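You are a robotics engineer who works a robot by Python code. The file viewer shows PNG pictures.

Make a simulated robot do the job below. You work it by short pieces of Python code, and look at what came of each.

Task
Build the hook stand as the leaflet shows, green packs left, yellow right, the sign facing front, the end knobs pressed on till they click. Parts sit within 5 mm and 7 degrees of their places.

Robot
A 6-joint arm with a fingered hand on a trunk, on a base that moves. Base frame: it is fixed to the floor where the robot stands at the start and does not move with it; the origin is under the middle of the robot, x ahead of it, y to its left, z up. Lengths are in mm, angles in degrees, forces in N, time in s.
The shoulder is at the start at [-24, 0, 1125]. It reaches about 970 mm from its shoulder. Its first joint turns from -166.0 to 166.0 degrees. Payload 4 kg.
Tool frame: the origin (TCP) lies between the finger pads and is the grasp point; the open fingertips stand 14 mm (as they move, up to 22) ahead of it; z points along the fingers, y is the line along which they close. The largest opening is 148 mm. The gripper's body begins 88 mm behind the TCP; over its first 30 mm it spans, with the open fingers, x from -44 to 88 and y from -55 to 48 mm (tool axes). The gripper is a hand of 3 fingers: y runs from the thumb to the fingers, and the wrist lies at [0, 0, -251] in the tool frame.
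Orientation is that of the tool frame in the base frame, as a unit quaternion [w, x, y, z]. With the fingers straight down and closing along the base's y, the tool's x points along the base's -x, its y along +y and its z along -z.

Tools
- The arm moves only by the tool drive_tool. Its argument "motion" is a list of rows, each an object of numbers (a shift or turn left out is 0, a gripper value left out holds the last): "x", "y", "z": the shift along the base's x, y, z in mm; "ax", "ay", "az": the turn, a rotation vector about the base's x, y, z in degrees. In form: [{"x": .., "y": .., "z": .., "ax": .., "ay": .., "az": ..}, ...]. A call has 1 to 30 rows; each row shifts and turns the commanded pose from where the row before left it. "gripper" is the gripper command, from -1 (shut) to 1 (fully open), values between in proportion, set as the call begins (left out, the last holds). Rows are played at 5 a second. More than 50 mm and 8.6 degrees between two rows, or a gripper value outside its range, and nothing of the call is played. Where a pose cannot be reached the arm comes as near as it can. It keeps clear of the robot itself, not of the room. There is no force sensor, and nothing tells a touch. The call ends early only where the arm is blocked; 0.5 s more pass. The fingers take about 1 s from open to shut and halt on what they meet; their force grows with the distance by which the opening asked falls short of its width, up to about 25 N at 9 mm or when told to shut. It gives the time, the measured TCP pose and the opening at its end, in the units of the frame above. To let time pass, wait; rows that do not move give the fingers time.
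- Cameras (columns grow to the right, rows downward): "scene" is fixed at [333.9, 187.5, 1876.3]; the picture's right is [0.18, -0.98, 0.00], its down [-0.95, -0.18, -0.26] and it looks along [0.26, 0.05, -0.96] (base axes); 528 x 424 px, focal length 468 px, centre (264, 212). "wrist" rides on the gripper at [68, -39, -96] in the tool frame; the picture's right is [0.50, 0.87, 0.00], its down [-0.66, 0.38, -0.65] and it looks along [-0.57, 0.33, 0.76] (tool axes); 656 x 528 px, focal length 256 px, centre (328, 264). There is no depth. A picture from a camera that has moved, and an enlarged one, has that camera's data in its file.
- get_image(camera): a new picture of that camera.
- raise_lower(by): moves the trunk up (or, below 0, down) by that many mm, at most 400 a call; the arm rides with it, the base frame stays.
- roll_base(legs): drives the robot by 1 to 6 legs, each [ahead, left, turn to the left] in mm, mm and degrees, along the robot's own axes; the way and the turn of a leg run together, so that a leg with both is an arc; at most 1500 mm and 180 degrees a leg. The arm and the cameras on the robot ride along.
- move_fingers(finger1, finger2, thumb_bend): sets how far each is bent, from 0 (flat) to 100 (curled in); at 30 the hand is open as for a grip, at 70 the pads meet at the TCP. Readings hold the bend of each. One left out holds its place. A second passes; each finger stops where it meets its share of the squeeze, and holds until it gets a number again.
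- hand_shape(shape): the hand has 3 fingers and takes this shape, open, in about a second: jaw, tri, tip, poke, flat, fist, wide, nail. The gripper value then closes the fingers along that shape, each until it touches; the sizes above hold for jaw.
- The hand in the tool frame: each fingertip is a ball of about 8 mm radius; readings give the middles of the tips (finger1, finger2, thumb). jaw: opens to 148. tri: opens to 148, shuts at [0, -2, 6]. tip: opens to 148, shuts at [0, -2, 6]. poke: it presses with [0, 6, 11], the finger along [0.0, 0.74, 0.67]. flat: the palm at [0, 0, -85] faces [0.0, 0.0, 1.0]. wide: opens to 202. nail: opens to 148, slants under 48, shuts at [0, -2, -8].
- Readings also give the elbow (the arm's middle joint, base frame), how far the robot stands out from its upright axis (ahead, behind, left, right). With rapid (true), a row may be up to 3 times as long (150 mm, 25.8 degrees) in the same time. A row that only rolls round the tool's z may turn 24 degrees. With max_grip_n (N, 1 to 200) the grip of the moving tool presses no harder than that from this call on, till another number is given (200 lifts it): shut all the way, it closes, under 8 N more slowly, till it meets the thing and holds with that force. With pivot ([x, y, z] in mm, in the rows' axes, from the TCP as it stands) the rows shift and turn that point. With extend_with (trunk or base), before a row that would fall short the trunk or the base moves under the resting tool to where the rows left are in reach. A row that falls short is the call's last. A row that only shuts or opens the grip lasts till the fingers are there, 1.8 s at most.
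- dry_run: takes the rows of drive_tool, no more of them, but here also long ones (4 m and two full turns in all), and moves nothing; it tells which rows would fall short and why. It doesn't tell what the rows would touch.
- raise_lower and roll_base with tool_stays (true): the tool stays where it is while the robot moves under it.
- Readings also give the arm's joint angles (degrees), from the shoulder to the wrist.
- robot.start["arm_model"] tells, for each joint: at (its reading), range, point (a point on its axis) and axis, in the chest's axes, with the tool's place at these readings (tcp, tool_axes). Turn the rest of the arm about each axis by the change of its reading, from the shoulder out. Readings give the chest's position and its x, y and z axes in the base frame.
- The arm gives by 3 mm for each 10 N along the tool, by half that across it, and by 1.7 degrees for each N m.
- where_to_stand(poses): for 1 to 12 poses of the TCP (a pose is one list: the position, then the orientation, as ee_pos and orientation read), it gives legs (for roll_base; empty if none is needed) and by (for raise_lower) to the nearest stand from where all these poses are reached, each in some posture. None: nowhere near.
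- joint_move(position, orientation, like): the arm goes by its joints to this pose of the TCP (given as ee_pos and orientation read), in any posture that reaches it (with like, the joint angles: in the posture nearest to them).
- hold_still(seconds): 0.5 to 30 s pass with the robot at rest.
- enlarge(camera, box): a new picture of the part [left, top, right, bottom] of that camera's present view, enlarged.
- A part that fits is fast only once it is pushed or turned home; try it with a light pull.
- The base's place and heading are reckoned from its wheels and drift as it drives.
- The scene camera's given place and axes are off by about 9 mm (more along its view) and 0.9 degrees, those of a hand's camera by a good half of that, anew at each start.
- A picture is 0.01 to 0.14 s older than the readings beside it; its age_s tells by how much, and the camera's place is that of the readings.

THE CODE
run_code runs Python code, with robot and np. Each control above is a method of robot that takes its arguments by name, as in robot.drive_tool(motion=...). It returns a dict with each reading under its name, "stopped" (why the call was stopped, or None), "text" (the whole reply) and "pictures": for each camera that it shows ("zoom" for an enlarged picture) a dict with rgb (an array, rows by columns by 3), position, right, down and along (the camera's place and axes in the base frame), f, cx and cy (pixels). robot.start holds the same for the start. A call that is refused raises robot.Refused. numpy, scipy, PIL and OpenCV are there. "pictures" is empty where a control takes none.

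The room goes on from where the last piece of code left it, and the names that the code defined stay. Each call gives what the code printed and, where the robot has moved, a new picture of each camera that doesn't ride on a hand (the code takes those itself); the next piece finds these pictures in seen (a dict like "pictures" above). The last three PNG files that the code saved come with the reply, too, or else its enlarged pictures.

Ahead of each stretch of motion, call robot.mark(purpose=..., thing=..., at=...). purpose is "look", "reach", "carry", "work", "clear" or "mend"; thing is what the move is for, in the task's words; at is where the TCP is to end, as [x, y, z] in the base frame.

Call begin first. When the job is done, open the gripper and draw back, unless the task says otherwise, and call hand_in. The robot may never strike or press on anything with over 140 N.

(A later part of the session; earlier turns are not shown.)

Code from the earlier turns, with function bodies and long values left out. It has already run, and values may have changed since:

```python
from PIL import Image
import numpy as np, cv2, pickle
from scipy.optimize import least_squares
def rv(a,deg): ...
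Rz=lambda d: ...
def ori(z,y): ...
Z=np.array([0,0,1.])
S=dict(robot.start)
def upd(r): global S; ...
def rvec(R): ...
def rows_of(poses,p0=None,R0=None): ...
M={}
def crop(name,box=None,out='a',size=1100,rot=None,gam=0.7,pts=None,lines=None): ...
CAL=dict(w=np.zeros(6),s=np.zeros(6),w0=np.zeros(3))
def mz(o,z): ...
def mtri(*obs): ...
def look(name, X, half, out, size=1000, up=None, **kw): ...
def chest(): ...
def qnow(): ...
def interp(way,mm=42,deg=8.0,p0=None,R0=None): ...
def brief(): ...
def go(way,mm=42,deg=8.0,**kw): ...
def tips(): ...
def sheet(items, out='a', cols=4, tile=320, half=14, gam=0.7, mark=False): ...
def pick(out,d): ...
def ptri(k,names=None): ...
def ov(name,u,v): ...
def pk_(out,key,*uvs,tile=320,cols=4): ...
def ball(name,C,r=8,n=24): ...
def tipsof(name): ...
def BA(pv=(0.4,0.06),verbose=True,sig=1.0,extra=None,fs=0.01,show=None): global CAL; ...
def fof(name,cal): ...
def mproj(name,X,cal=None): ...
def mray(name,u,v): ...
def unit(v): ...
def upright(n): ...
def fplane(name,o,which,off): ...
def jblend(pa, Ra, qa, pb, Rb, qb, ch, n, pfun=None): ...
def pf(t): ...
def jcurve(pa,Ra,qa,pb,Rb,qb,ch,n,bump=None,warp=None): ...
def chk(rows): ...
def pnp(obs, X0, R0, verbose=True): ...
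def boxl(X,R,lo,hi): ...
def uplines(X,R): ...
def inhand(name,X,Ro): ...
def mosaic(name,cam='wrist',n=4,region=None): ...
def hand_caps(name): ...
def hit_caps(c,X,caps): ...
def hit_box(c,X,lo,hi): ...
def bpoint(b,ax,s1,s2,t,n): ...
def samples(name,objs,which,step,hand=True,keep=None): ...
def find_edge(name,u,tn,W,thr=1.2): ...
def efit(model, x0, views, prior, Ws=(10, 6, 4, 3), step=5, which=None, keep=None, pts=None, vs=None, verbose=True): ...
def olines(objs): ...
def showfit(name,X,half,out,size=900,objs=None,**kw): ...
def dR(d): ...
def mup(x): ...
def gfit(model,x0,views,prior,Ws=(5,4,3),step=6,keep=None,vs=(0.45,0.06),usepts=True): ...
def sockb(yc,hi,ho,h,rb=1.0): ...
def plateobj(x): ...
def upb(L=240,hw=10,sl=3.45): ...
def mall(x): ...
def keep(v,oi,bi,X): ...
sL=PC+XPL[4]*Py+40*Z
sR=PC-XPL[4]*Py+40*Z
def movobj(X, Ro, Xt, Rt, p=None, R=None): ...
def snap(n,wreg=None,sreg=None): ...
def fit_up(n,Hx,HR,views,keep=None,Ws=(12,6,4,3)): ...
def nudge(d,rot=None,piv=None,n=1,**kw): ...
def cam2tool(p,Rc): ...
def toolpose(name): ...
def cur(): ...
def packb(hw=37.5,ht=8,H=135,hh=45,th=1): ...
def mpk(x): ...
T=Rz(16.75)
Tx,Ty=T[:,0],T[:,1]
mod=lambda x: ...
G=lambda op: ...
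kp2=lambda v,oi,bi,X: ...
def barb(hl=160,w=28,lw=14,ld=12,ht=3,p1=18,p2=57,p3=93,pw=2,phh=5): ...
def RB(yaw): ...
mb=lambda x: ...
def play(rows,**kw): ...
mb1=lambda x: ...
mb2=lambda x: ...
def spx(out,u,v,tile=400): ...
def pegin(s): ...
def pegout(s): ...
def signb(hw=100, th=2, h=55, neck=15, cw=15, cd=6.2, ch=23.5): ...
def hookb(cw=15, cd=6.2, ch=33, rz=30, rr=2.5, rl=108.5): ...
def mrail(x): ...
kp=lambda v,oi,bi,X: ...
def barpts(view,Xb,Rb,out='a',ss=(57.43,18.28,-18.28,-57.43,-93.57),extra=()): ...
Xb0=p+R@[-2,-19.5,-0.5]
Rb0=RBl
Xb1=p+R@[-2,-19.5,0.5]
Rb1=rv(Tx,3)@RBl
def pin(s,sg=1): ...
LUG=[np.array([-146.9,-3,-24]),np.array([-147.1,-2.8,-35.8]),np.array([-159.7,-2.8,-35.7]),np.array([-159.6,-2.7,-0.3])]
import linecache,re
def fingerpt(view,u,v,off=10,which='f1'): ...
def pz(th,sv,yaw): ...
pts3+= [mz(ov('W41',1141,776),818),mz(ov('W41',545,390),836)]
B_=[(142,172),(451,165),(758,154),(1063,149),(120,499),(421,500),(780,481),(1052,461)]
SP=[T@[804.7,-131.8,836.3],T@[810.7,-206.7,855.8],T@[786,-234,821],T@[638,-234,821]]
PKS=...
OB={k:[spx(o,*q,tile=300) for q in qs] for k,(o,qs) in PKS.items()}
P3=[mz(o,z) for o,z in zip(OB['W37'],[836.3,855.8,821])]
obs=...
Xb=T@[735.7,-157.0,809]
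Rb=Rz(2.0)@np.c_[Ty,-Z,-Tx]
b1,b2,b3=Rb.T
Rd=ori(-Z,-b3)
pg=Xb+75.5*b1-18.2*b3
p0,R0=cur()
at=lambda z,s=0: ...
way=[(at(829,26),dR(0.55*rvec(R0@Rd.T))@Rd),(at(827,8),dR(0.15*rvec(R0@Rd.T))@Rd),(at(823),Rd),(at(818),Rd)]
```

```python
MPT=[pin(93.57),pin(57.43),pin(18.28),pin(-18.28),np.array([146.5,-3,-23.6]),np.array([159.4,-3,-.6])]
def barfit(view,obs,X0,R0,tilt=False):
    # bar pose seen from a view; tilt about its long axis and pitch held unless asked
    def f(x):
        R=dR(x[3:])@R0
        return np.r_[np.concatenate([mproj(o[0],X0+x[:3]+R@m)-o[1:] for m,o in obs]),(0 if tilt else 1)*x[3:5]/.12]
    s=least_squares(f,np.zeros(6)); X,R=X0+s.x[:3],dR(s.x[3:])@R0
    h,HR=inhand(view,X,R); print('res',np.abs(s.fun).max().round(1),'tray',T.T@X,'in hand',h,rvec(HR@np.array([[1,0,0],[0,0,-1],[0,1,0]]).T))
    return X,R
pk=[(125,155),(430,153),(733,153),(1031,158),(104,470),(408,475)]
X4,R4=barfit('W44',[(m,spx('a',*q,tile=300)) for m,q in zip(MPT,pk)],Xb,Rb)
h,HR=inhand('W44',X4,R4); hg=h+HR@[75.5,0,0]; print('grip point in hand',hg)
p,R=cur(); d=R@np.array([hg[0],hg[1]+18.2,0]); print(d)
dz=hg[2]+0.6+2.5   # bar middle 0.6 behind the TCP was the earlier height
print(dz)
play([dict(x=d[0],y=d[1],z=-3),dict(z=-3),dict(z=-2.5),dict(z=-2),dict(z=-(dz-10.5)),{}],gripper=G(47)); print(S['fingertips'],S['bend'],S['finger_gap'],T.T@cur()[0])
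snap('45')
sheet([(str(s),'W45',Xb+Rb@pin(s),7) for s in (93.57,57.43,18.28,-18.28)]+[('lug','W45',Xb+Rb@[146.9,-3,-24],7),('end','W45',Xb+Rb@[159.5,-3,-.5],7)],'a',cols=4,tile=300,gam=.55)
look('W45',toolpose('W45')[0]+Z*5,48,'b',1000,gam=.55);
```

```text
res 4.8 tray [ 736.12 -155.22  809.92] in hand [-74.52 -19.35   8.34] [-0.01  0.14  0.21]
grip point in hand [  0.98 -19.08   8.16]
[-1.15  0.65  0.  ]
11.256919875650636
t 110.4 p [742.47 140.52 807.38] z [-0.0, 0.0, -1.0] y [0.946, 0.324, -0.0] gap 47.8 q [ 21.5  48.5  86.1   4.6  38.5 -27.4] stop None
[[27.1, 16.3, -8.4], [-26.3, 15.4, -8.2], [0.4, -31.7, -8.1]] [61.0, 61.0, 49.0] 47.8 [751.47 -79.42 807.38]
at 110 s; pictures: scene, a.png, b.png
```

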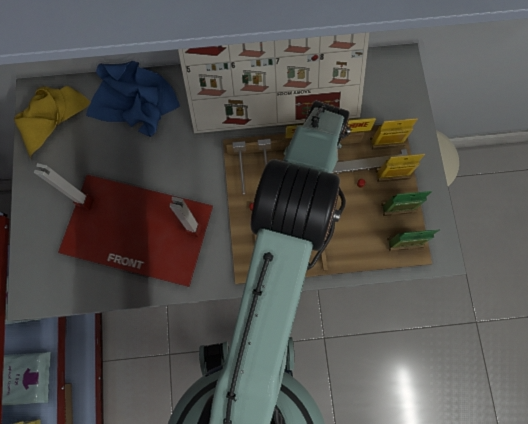

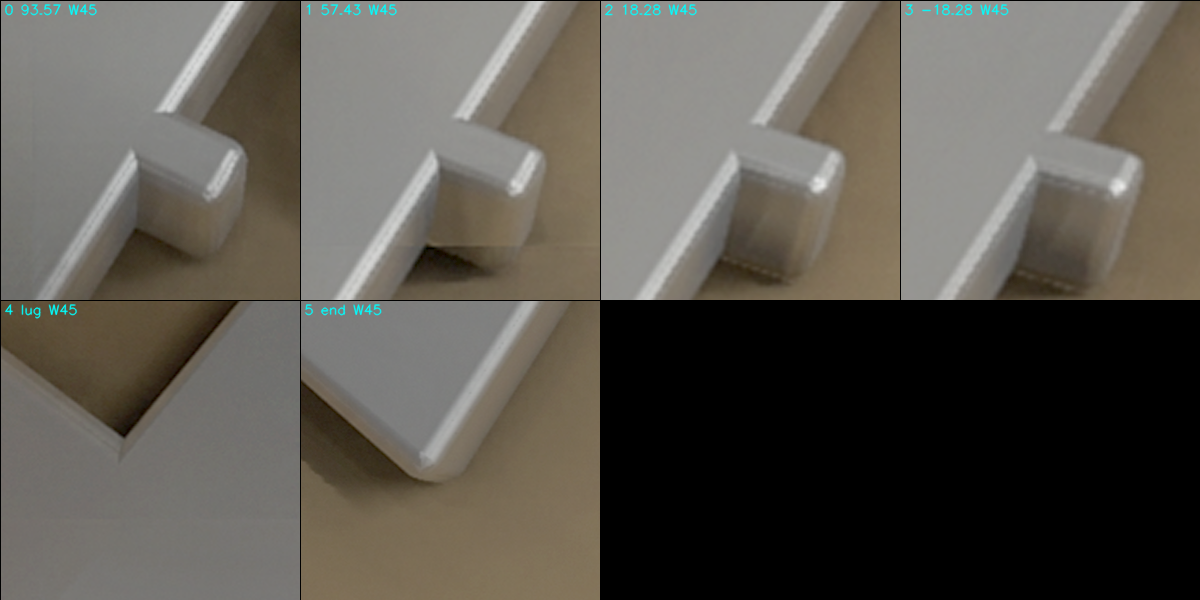

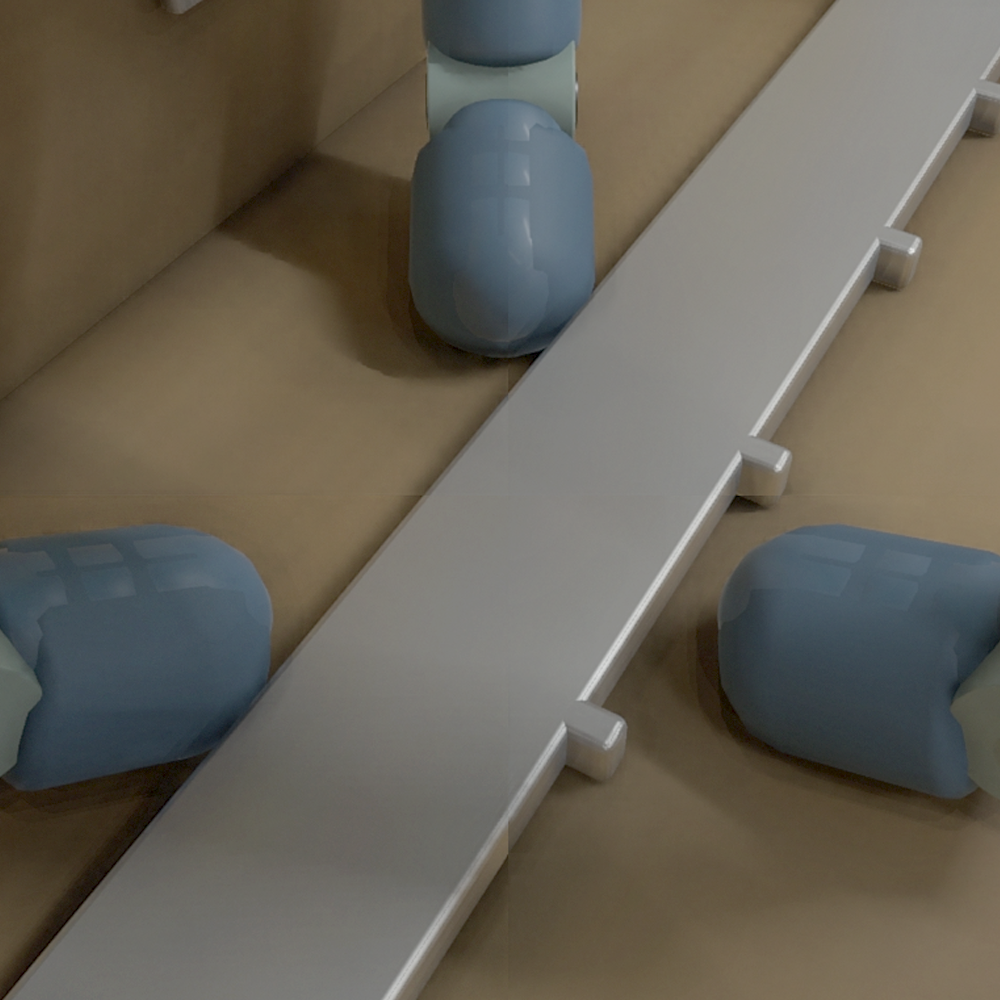

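```python
pk=[(133,151),(433,150),(734,153),(1032,157),(121,461),(423,459)]
X5,R5=barfit('W45',[(m,spx('a',*q,tile=300)) for m,q in zip(MPT,pk)],Xb,Rb)
# same for the last try
sheet([(str(i),'W42',x,6) for i,x in enumerate(pts3)],'b',cols=4,tile=300,gam=.55)
barfit('W42',[(m,spx('b',*q,tile=300)) for m,q in zip(MPT,B_[:6])],T@[739.9,-157.8,809],Rz(.2)@np.c_[Ty,-Z,-Tx])
import os; os.remove('b.png')
print(S['chest position'])
```

```text
res 4.6 tray [ 736.24 -155.92  809.35] in hand [-75.88 -18.07  -1.98] [-0.05  0.22  0.12]
res 5.8 tray [ 739.61 -155.75  809.56] in hand [-73.   -19.4   -1.54] [-0.08  0.41 -0.11]
[141.3, 185.3, 1128.9]
at 110 s; pictures: none, as the robot has not moved
```

```python
play([{},{}],gripper=G(33.3),max_grip_n=12); ft=np.array(S['fingertips']); print(ft,S['bend'],S['finger_gap'],'sep',ft[:2,1].mean()-ft[2,1])
snap('46'); look('W46',toolpose('W45')[0]+Z*5,48,'b',1000,gam=.55);
```

```text
t 111.9 p [742.67 140.55 807.86] z [-0.001, -0.001, -1.0] y [0.946, 0.324, -0.001] gap 31.2 q [ 21.5  48.5  86.    4.5  38.6 -27.3] stop None
[[ 17.4  12.4 -10.3]
 [-16.4  11.5  -9.7]
 [  0.  -23.1  -9.1]] [69.0, 69.0, 54.0] 31.2 sep 35.05
at 112 s; pictures: scene, b.png
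```

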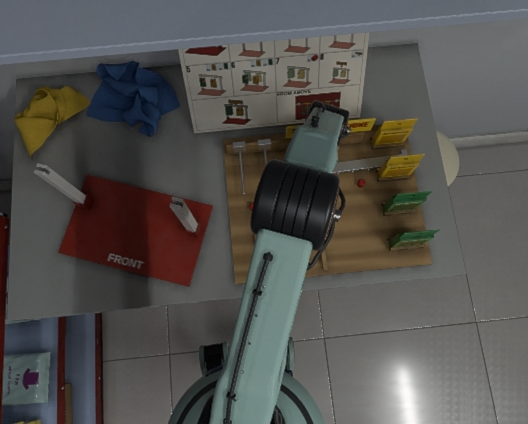

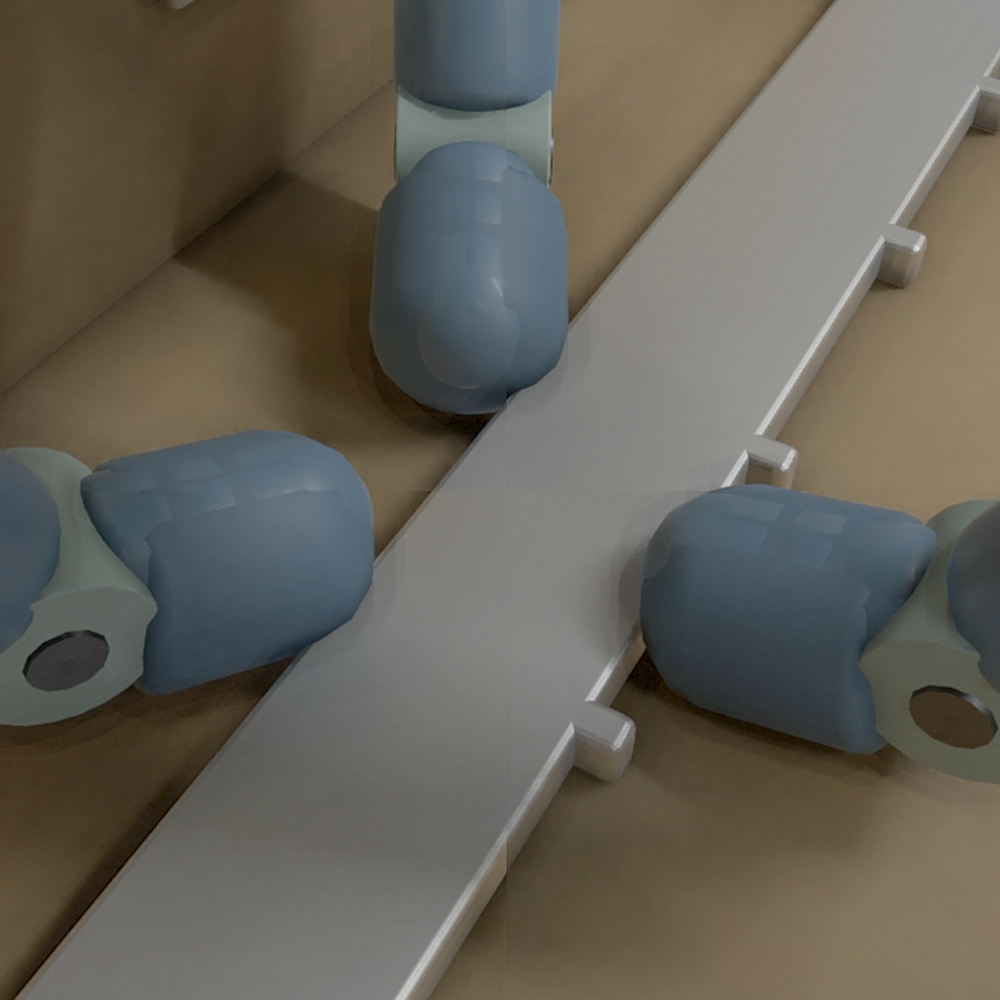

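```python
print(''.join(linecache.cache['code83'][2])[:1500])
MP=[pin(93.57),pin(93.57,-1),pin(57.43),pin(57.43,-1),pin(18.28),pin(18.28,-1),pin(-57.43),np.array([-146.9,-3,-24]),np.array([-147.1,-2.8,-35.8]),np.array([-159.7,-2.8,-35.7])]
AA=[(175,204),(212,139),(567,204),(596,156),(961,207),(985,167),(145,617),(965,608),(884,594),(919,560)]
BB=[(201,206),(237,146),(587,219),(615,171),(976,227),(999,187),(158,643),(974,601),(895,575),(926,545)]
barpts('W34',Xb0,Rb0,'a',ss=(93.57,57.43,18.28,-57.43,-93.57)); barfit('W34',[(m,spx('a',*q)) for m,q in zip(MP,AA)],Xb0,Rb0,True)
barpts('W35',Xb1,Rb1,'a',ss=(93.57,57.43,18.28,-57.43,-93.57)); barfit('W35',[(m,spx('a',*q)) for m,q in zip(MP,BB)],Xb1,Rb1,True)
barpts('W36',Xb1,Rb1,'a',ss=(93.57,57.43,18.28,-57.43,-93.57))
ims=[look(k,toolpose(k)[0]+Z*5,42,'_t',640,gam=.55)[:636,:636] for k in ('W34','W35','W36')]
os.remove('_t.png'); Image.fromarray(np.hstack(ims)).save('b.png')
```

```text
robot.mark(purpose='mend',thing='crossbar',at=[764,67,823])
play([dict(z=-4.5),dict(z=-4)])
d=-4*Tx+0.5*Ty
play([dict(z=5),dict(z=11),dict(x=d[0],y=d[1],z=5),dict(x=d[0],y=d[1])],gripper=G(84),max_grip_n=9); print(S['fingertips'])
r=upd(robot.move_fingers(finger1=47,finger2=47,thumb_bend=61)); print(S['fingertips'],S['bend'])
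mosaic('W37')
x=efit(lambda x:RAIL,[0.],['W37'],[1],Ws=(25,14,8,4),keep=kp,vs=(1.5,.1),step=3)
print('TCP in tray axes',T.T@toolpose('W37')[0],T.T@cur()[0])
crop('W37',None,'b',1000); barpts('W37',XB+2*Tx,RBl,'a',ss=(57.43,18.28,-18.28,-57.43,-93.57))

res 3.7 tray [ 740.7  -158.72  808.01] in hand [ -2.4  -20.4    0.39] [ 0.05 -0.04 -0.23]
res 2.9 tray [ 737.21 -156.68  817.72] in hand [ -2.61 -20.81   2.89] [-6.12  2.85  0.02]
at 112 s; pictures: a.png, b.png
```

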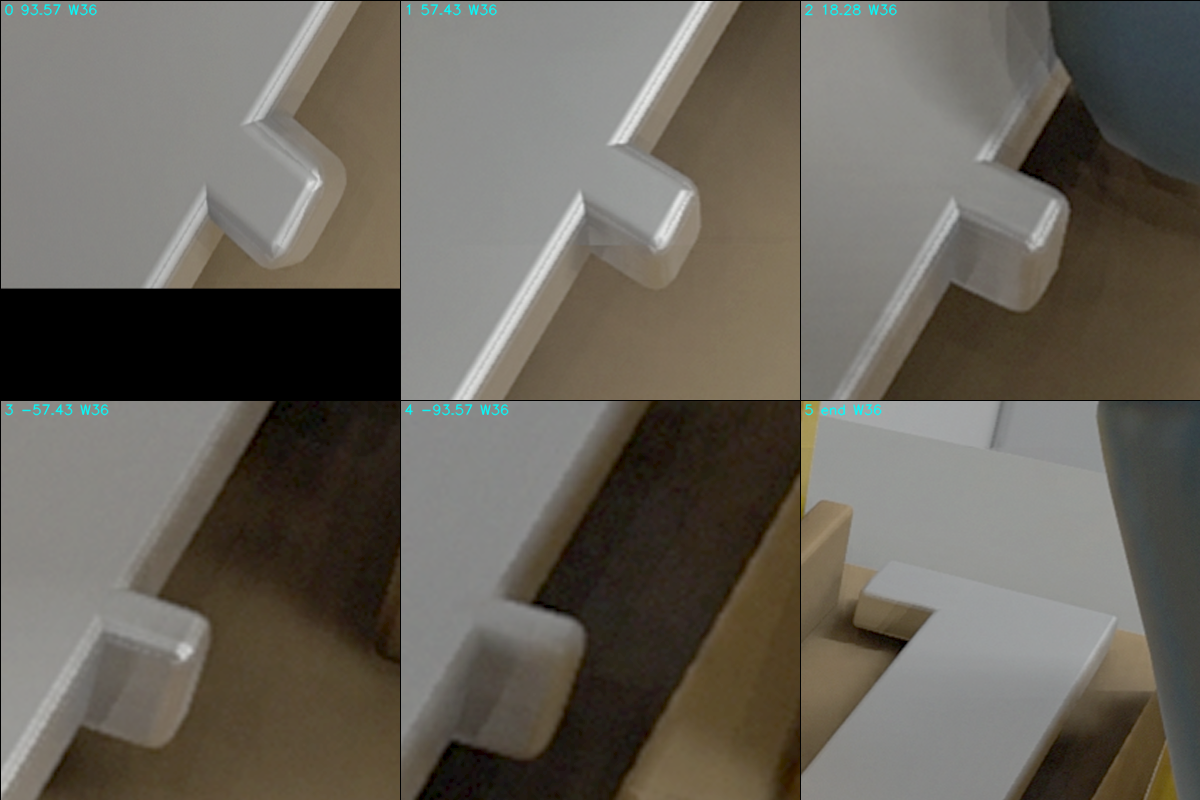

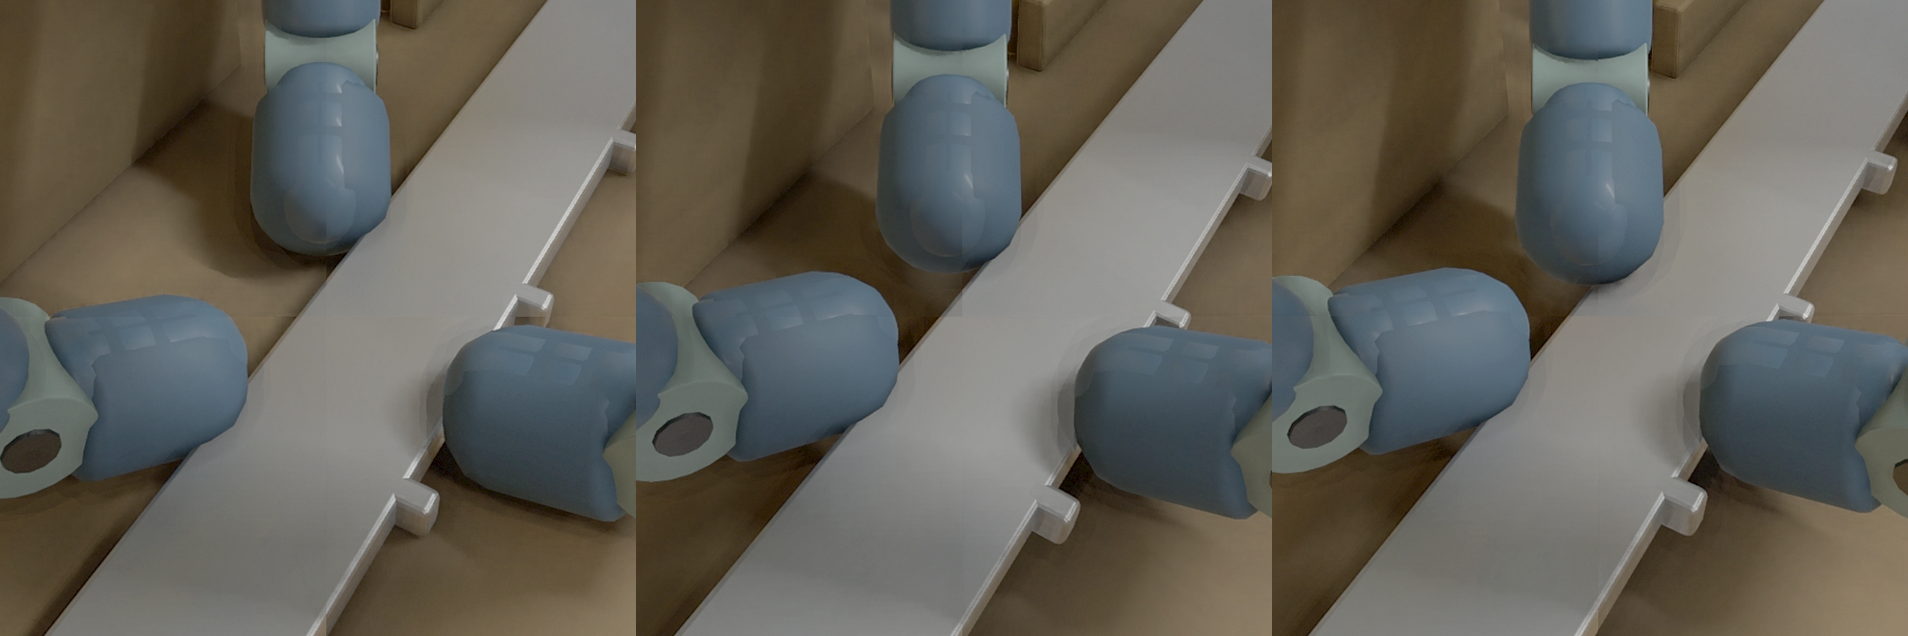

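```python
p0,R0=cur(); E=Xb-160*b1-12*b3; E[2]=806; axl=-b3
def pz(th,sv=0,yaw=0):
    D=Rz(yaw)@rv(axl,th); return E+sv*b1+D@(p0-E),D@R0
way=[pz(0.05),pz(.45),pz(1.2),pz(2.2)]
rows=rows_of(way); rows[0]['z']+=1.3; print([round(r['z'],1) for r in rows])
play(rows); ft=np.array(S['fingertips']); print(ft,S['bend'],S['finger_gap'],'sep',ft[:2,1].mean()-ft[2,1])
snap('47',wreg=[200,130,400,380]); crop('W47',None,'a',1100,gam=.55)
sheet([(str(s),'W47',E+rv(axl,1.8)@(Xb+Rb@pin(s)-E),9) for s in (93.57,57.43,18.28,-18.28)]+[('lug','W47',E+rv(axl,1.8)@(Xb+Rb@[146.9,-3,-24]-E),9),('end','W47',E+rv(axl,1.8)@(Xb+Rb@[159.5,-3,-.5]-E),9)],'b',cols=4,tile=300,gam=.55)
```

```text
[1.5, 1.7, 3.1, 4.1]
t 113.2 p [742.01 140.08 817.96] z [-0.008, 0.037, -0.999] y [0.946, 0.325, 0.004] gap 32.2 q [ 22.4  47.8  85.5   7.7  40.6 -30.7] stop None
[[ 20.6  11.4  -8.1]
 [-21.2  12.3  -8. ]
 [ -0.7 -23.5  -8.1]] [66.0, 66.0, 54.0] 32.2 sep 35.35
at 113 s; pictures: scene, a.png, b.png
```

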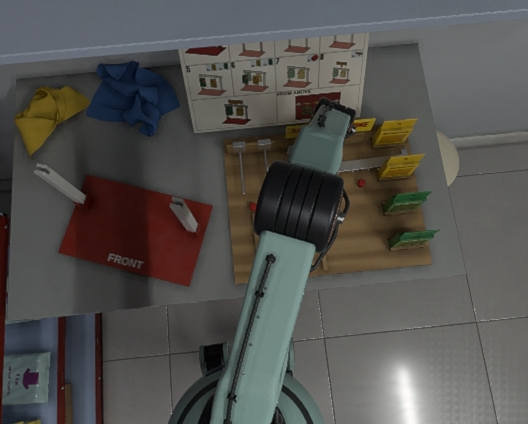

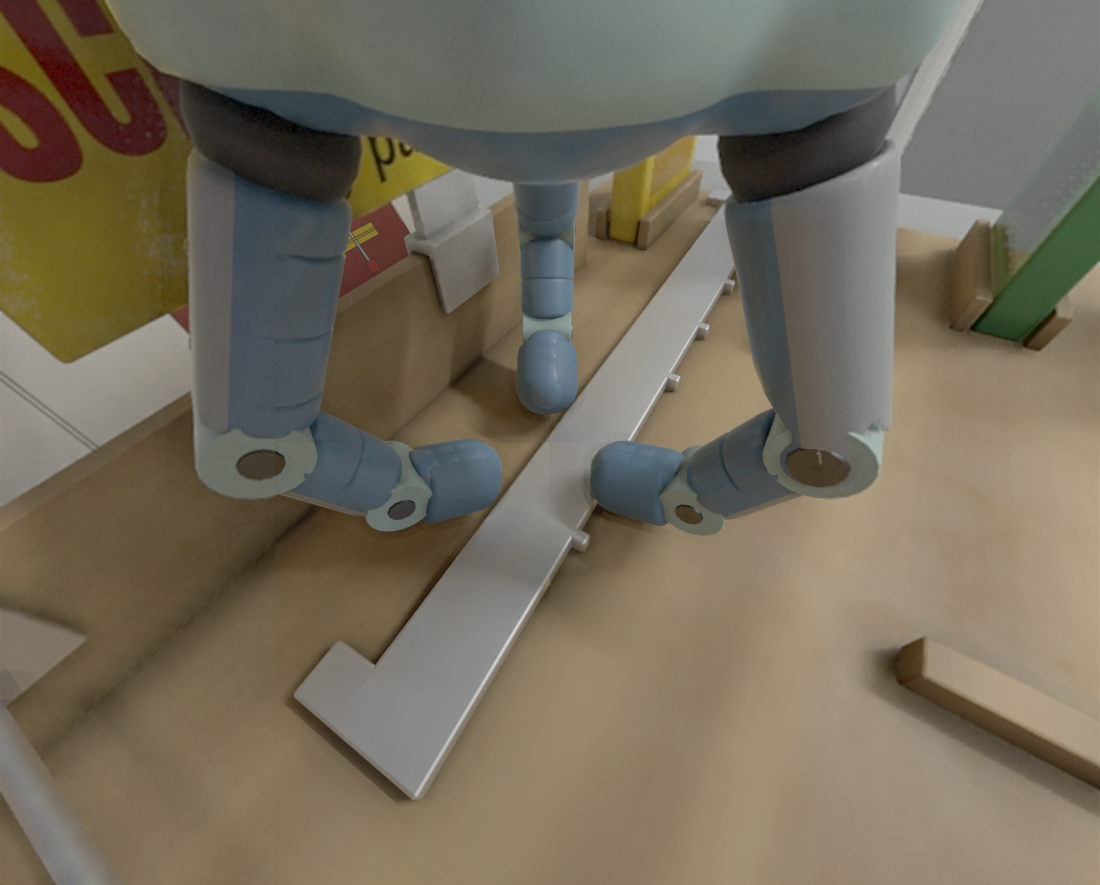

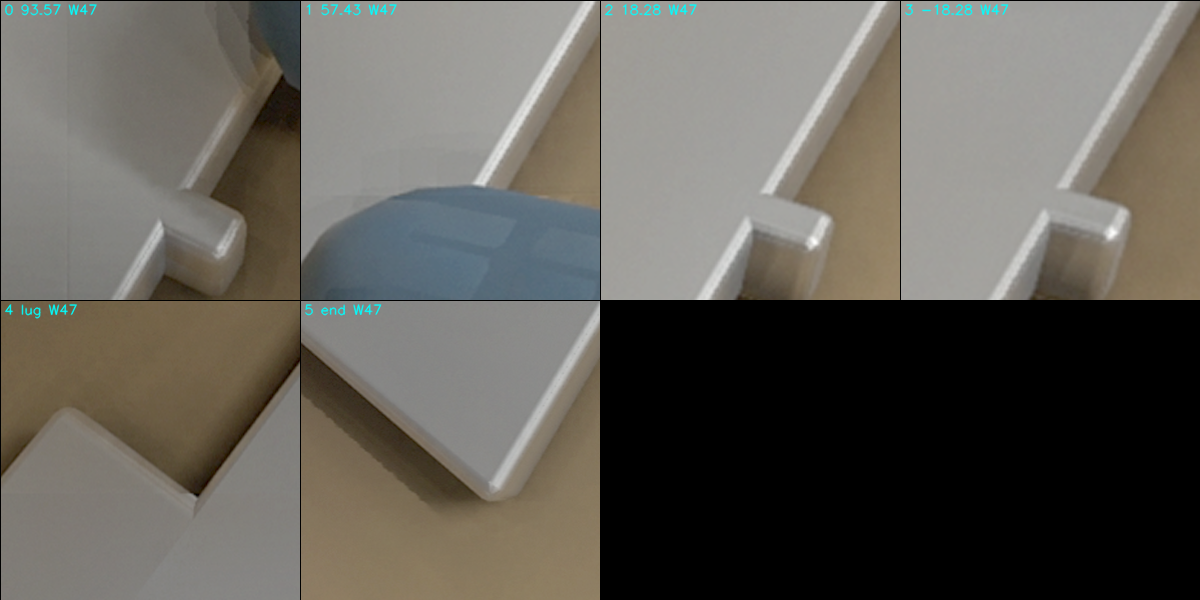

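```python
mosaic('S47','scene')
def ortho(name,z,u0,u1,v0,v1,out,s=2.0,gam=.6,lines=None):
    # top view in tray axes: up = +u, left = +v
    vv,uu=np.meshgrid(np.arange(v1,v0,-1/s),np.arange(u1,u0,-1/s)); X=np.stack([uu,vv,np.full_like(uu,z)],-1)@T.T
    q=mproj(name,X).astype(np.float32)-.5; o=cv2.remap(M[name]['img'],q[...,0],q[...,1],cv2.INTER_CUBIC); o=(255*(o/255.)**gam).astype(np.uint8).copy()
    for u in range(int(np.ceil(u0/50))*50,int(u1),50): cv2.line(o,(0,int((u1-u)*s)),(12,int((u1-u)*s)),(0,255,255),1); cv2.putText(o,str(u),(14,int((u1-u)*s)+4),0,.45,(0,255,255),1)
    for v in range(int(np.ceil(v0/50))*50,int(v1),50): cv2.line(o,(int((v1-v)*s),0),(int((v1-v)*s),12),(0,255,255),1); cv2.putText(o,str(v),(int((v1-v)*s)-12,26),0,.45,(0,255,255),1)
    for a,b in lines or []: cv2.line(o,(int((v1-a[1])*s),int((u1-a[0])*s)),(int((v1-b[1])*s),int((u1-b[0])*s)),(0,255,0),1,cv2.LINE_AA)
    Image.fromarray(o).save(out+'.png')
ortho('S47',803,480,950,-100,560,'a',2.1,lines=[((730,20),(730,440)),((766,20),(766,440))])
print('sL',T.T@np.r_[sL[:2],0],'sR',T.T@np.r_[sR[:2],0])
obs=[(pin(93.57),spx('b',162,222,300)),(pin(18.28),spx('b',748,218,300)),(pin(-18.28),spx('b',1046,212,300)),(MPT[4],spx('b',195,516,300)),(MPT[5],spx('b',493,486,300))]
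X7,R7=barfit('W47',obs,Xb,Rb); print(rvec(R7@Rb.T))
```

```text
sL [717.1  472.01   0.  ] sR [624.47 217.7    0.  ]
res 5.3 tray [ 734.72 -156.04  810.55] in hand [-75.88 -19.11   4.44] [ 0.17 -1.94 -0.04]
[0.25 0.01 0.23]
at 113 s; pictures: a.png
```

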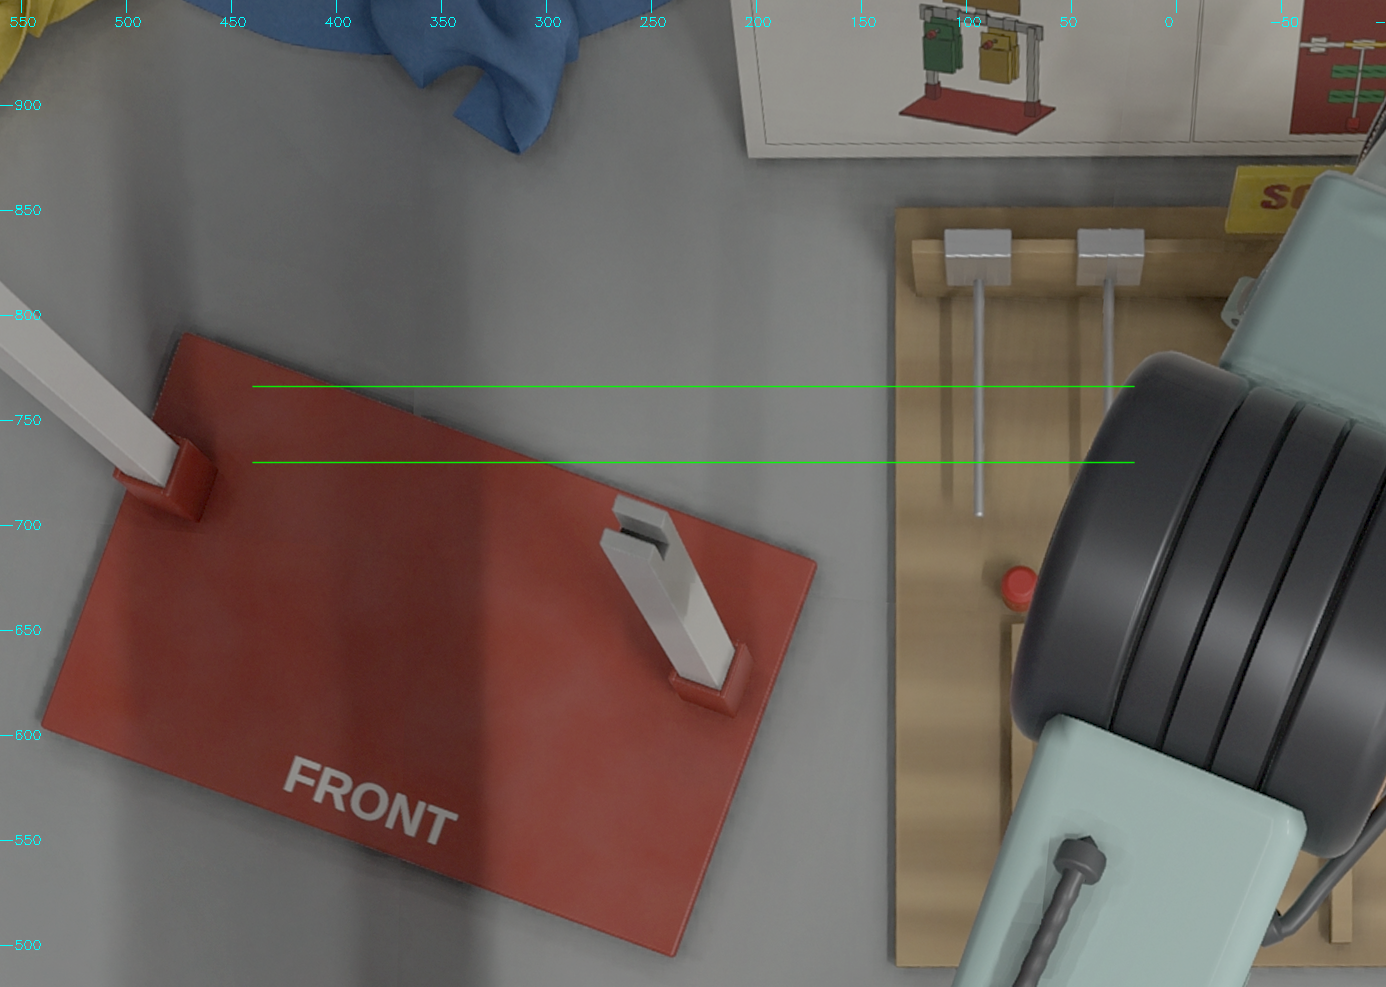

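```python
robot.mark(purpose='mend',thing='crossbar',at=list(T@[756,-14,812]))
Rd=ori(-Z,Rz(2)@Tx); p0,R0=cur(); Rq=lambda a: ori(-Z,Rz(a)@Tx)
way=[(T@[750.5,-105,821],dR(.5*rvec(R0@Rd.T))@Rd),(T@[750,-140,821],Rd),(T@[750,-160,819.5],Rd),(T@[750,-163,816],Rd),(T@[750,-163,812.5],Rd),(T@[750,-163,809.5],Rd)]
for v,u,a in [(-157,750,2),(-139,750.5,1.8),(-113,751.3,1.5),(-86,752.4,1.1),(-59,753.8,.7),(-34,755.2,.3),(-19,756,.1),(-14,756.2,0)]: way.append((T@[u,v,809.5],Rq(a)))
rows=rows_of(way); chk(rows)
play(rows,gripper=G(9),max_grip_n=12); print(S['fingertips'],T.T@cur()[0])
snap('48',sreg=[130,90,470,300]); crop('W48',None,'a',1100,gam=.55); ortho('S48',812,620,880,-340,330,'b',2.1)
```

```text
14 rows; max 35.0 1.1
every row is in reach
fingertips at the last pose, as now bent (base frame): [[734.0, 228.0, 817.0], [746.0, 188.0, 817.0], [705.0, 198.0, 817.0]]
t 116.5 p [728.92 203.01 813.29] z [-0.0, 0.004, -1.0] y [0.958, 0.286, 0.001] gap 8.4 q [ 15.2  46.1  90.    3.6  36.8 -18.3] stop None
[[10.3, 5.9, -7.7], [-11.2, 6.2, -8.0], [0.0, -11.9, -9.0]] [756.5  -15.68 813.29]
at 116 s; pictures: scene, a.png, b.png
```

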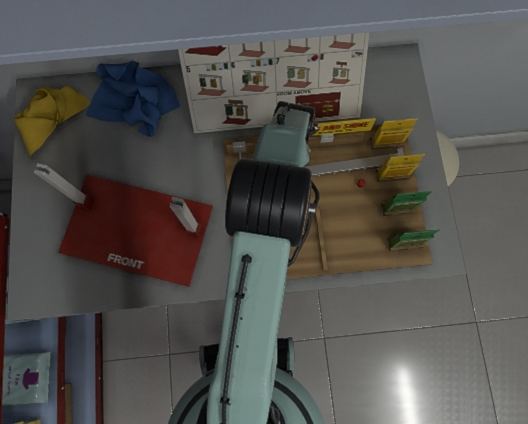

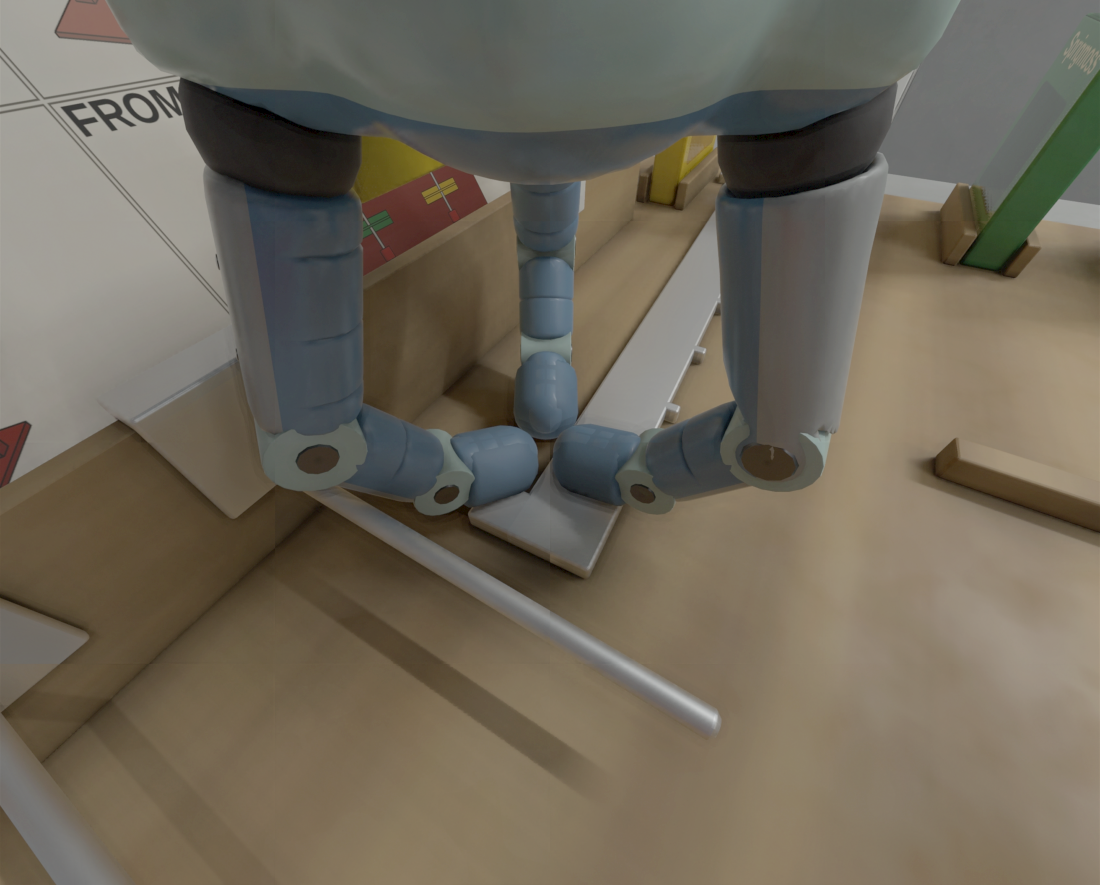

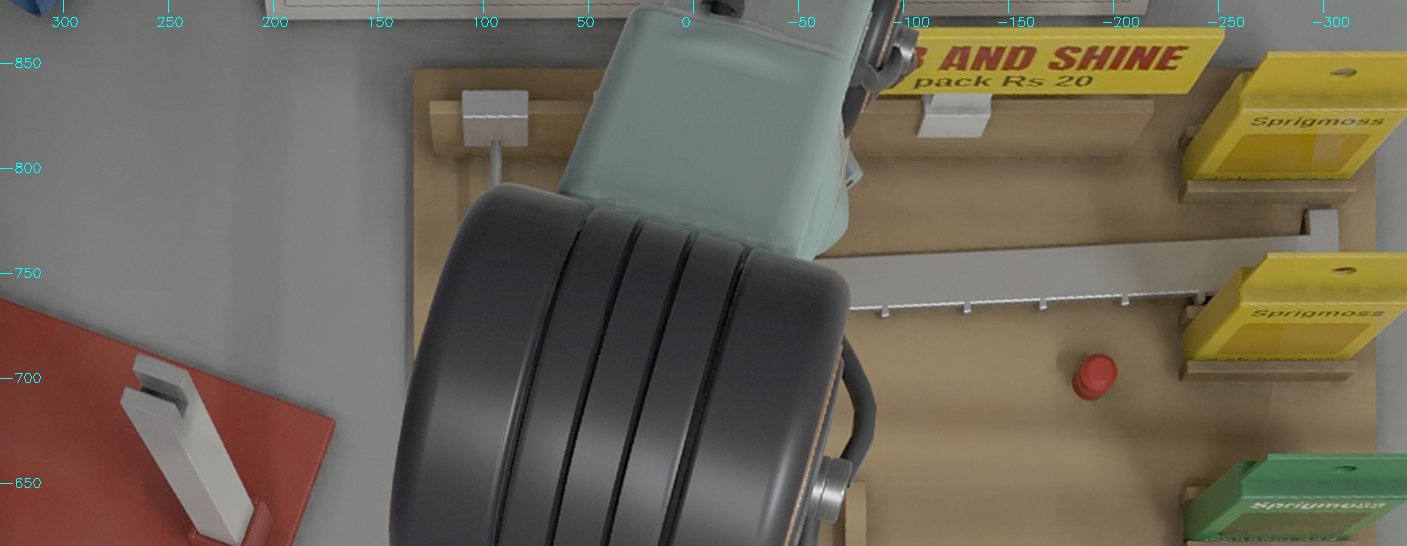

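```python
robot.mark(purpose='mend',thing='crossbar',at=list(T@[757,-17,823]))
way=[(T@[756,-20,821],Rq(0.2)),(T@[755.5,-50,829],Rq(.6)),(T@[755,-95,833],Rq(1.2)),(T@[754.8,-140,834],Rq(1.9)),(T@[754.8,-170,834],Rq(2.3)),(T@[754.8,-179,834],Rq(2.4))]
rows=rows_of(way); rows[0]['z']+=3.8
play(rows,gripper=G(30))
upd(robot.move_fingers(finger1=61,finger2=61,thumb_bend=62)); print(S['fingertips'],S['bend'],T.T@cur()[0])
snap('49'); crop('W49',None,'a',1100,gam=.55)
Xb=T@[735.9,-148.4,809]; Rb=Rz(2.4)@np.c_[Ty,-Z,-Tx]
barpts('W49',Xb,Rb,'b',ss=(57.43,18.28,-18.28,-57.43,-93.57))
```

```text
t 118.1 p [772.64  46.56 831.97] z [-0.003, -0.001, -1.0] y [0.946, 0.325, -0.004] gap 30.5 q [ 29.8  52.1  73.2   4.8  48.4 -35.4] stop None
[[11.5, 6.9, -3.9], [-12.9, 7.2, -4.2], [0.6, -13.1, -4.8]] [71.0, 71.0, 63.0] [ 753.37 -177.99  832.06]
at 119 s; pictures: scene, a.png, b.png
```

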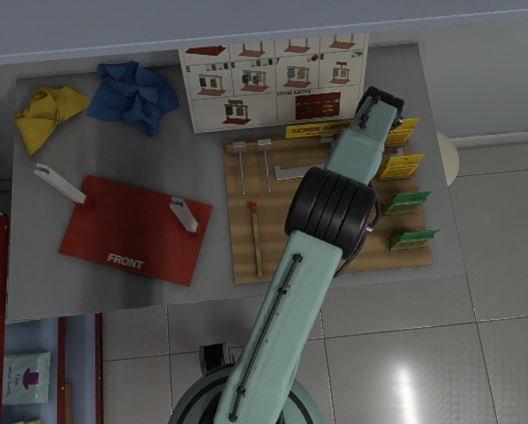

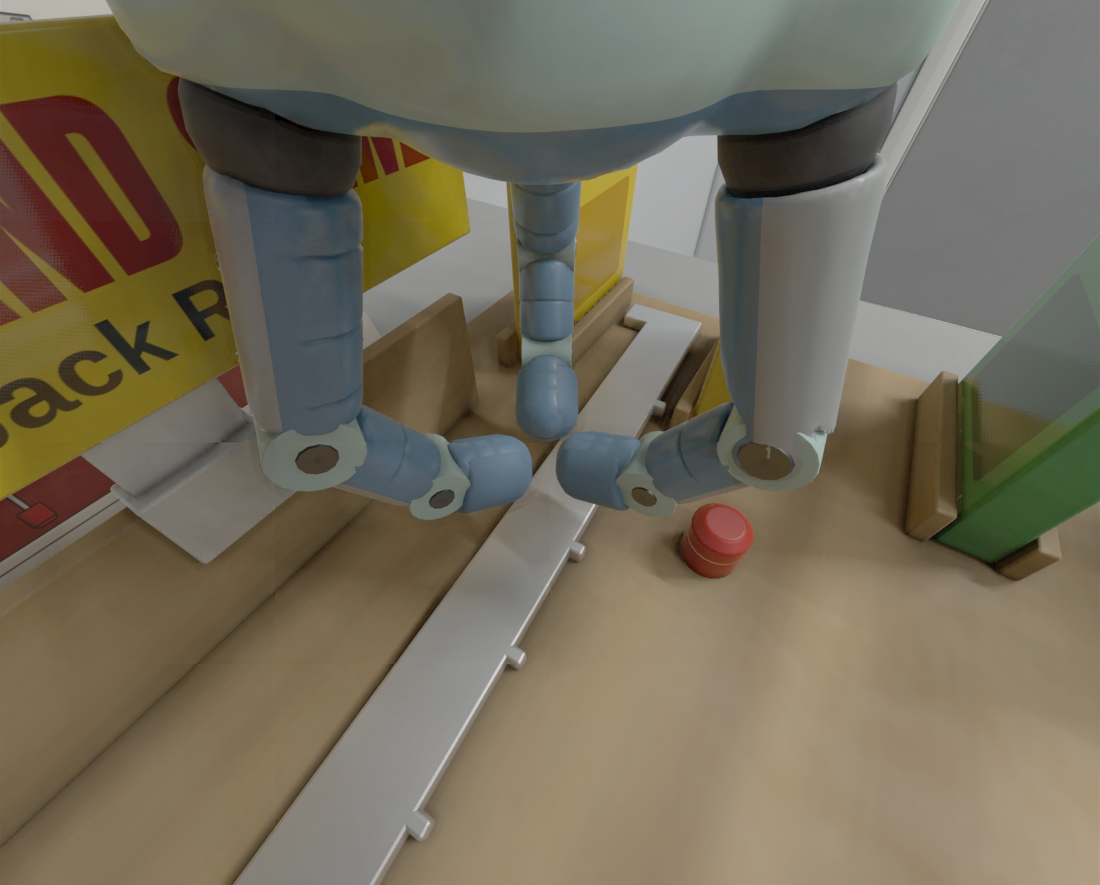

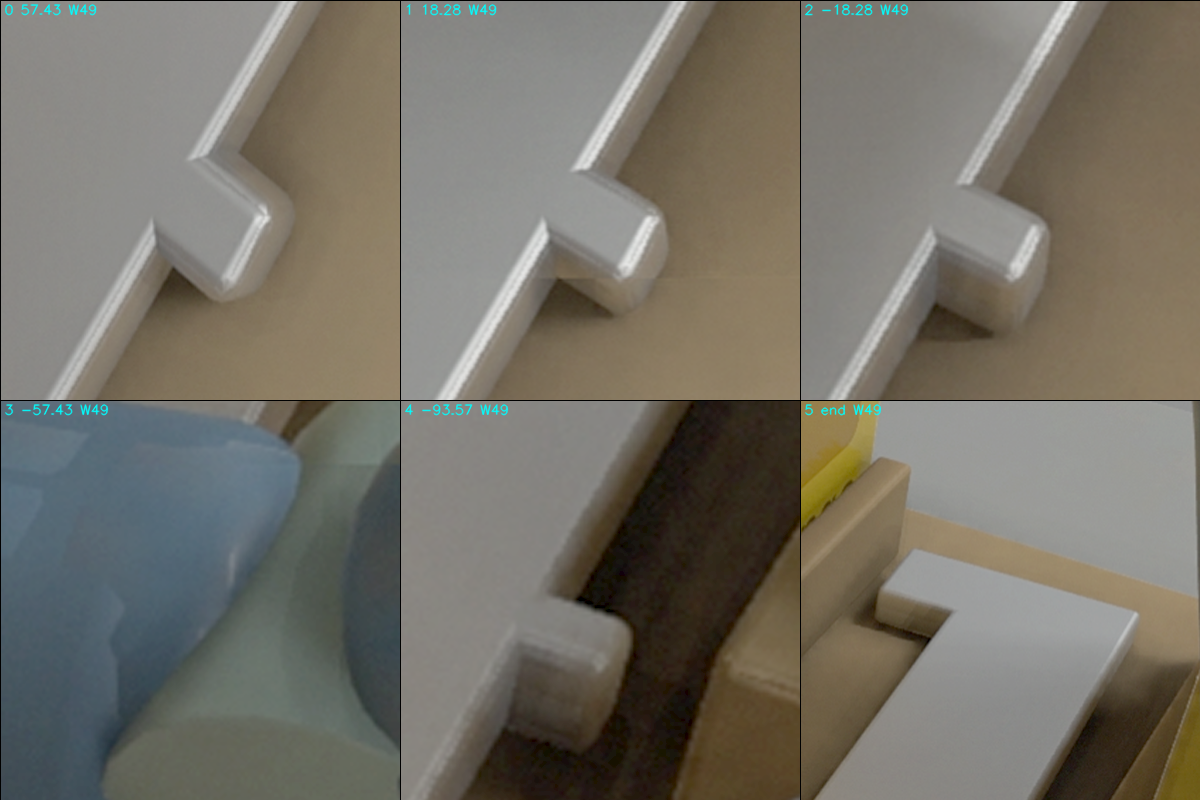

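```python
obs=[(pin(57.43),spx('b',154,221)),(pin(57.43,-1),spx('b',190,158)),(pin(18.28),spx('b',544,218)),(pin(18.28,-1),spx('b',573,170)),(pin(-18.28),spx('b',932,227)),(pin(-18.28,-1),spx('b',959,183)),(LUG[0],spx('b',957,611)),(LUG[1],spx('b',879,588)),(LUG[2],spx('b',916,549)),(LUG[3],spx('b',1135,614))]
X9,R9=barfit('W49',obs,Xb,Rb)
r=upd(robot.move_fingers(finger1=59,finger2=59,thumb_bend=62)); print(r['text'])
```

```text
res 3.0 tray [ 735.46 -147.89  807.49] in hand [ 30.8  -16.64  24.58] [-0.23  0.01 -0.83]
time: 120.8
ee_pos: [773.5, 47.4, 834.2]
orientation: [-0.002, 0.582, 0.813, -0.003]
finger_gap: 23.0
shape: fingers
bend: [61.0, 60.0, 61.0]
fingertips: [[22.9, 12.8, 5.7], [-23.6, 12.8, 4.9], [-0.3, -16.5, 1.0]]
joint angles: [29.8, 52.1, 0.0, 73.2, 4.7, 48.3, -35.3]
elbow: [503.5, 125.3, 1287.1]
trunk travel left (down, up): [-275.0, 42.0]
robot x, y, heading: [197.1, 199.3, 16.5]
stands out: [575.0, 278.0, 342.0, 372.0]
chest position: [140.7, 186.2, 1128.8]
chest axes: [[0.9513, 0.2786, -0.1322], [-0.2811, 0.9597, 0.0], [0.1269, 0.0372, 0.9912]]
at 121 s; pictures: scene
```

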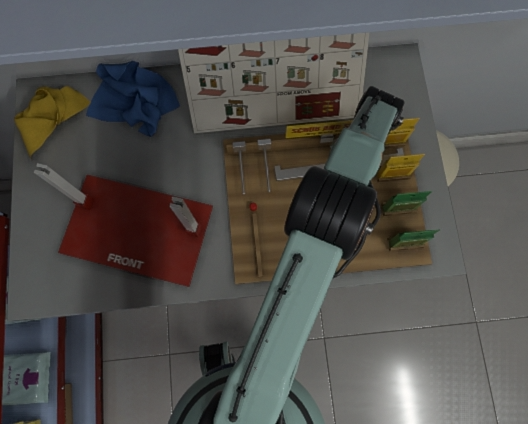

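```python
r=upd(robot.move_fingers(thumb_bend=54)); print(S['fingertips'],S['bend'])
if S['fingertips'][2][1]<-27:
    r=upd(robot.move_fingers(thumb_bend=62)); print(S['fingertips'],S['bend'])
print(T.T@cur()[0])
```

```text
[[24.4, 14.3, 5.7], [-24.0, 14.1, 5.8], [-0.1, -37.2, 6.4]] [59.0, 59.0, 54.0]
[[24.4, 14.3, 5.7], [-24.0, 14.1, 5.8], [0.5, -22.9, 5.8]] [59.0, 59.0, 62.0]
[ 753.37 -177.99  832.05]
at 123 s; pictures: scene
```

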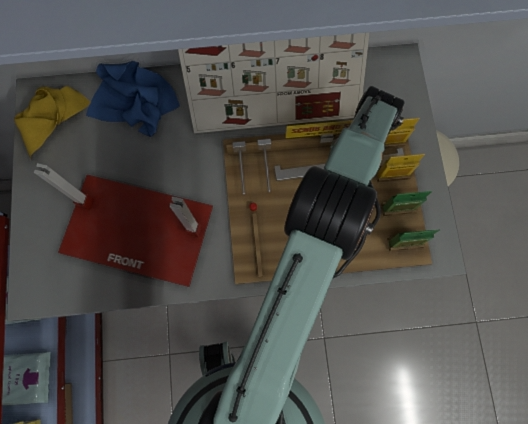

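```python
p0,R0=cur(); q0=T.T@p0
pl=[(0,0,-5,0),(0,0,-8.5,0),(0,0,-10,0),(0,6,-10,-.1),(0,24,-10,-.4),(0.2,52,-10,-1.0),(.8,82,-10,-1.8),(1.6,112,-10,-2.7),(2.4,138,-10,-3.5),(2.9,154,-10,-3.9),(3,160,-10,-4)]
way=[(p0+T@[a,b,c],Rz(d)@R0) for a,b,c,d in pl]
play(rows_of(way)); print(S['fingertips'],T.T@cur()[0])
snap('50',sreg=[130,90,470,300]); crop('W50',None,'a',1100,gam=.55); ortho('S50',812,620,880,-340,330,'b',2.1)
```

```text
t 125.3 p [730.45 200.83 823.85] z [0.003, -0.006, -1.0] y [0.965, 0.263, 0.001] gap 29.4 q [ 15.2  44.9  90.1   2.6  37.7 -16.1] stop None
[[25.0, 14.5, 5.7], [-24.0, 14.1, 5.8], [0.2, -22.9, 5.9]] [757.34 -18.21 823.85]
at 125 s; pictures: scene, a.png, b.png
```

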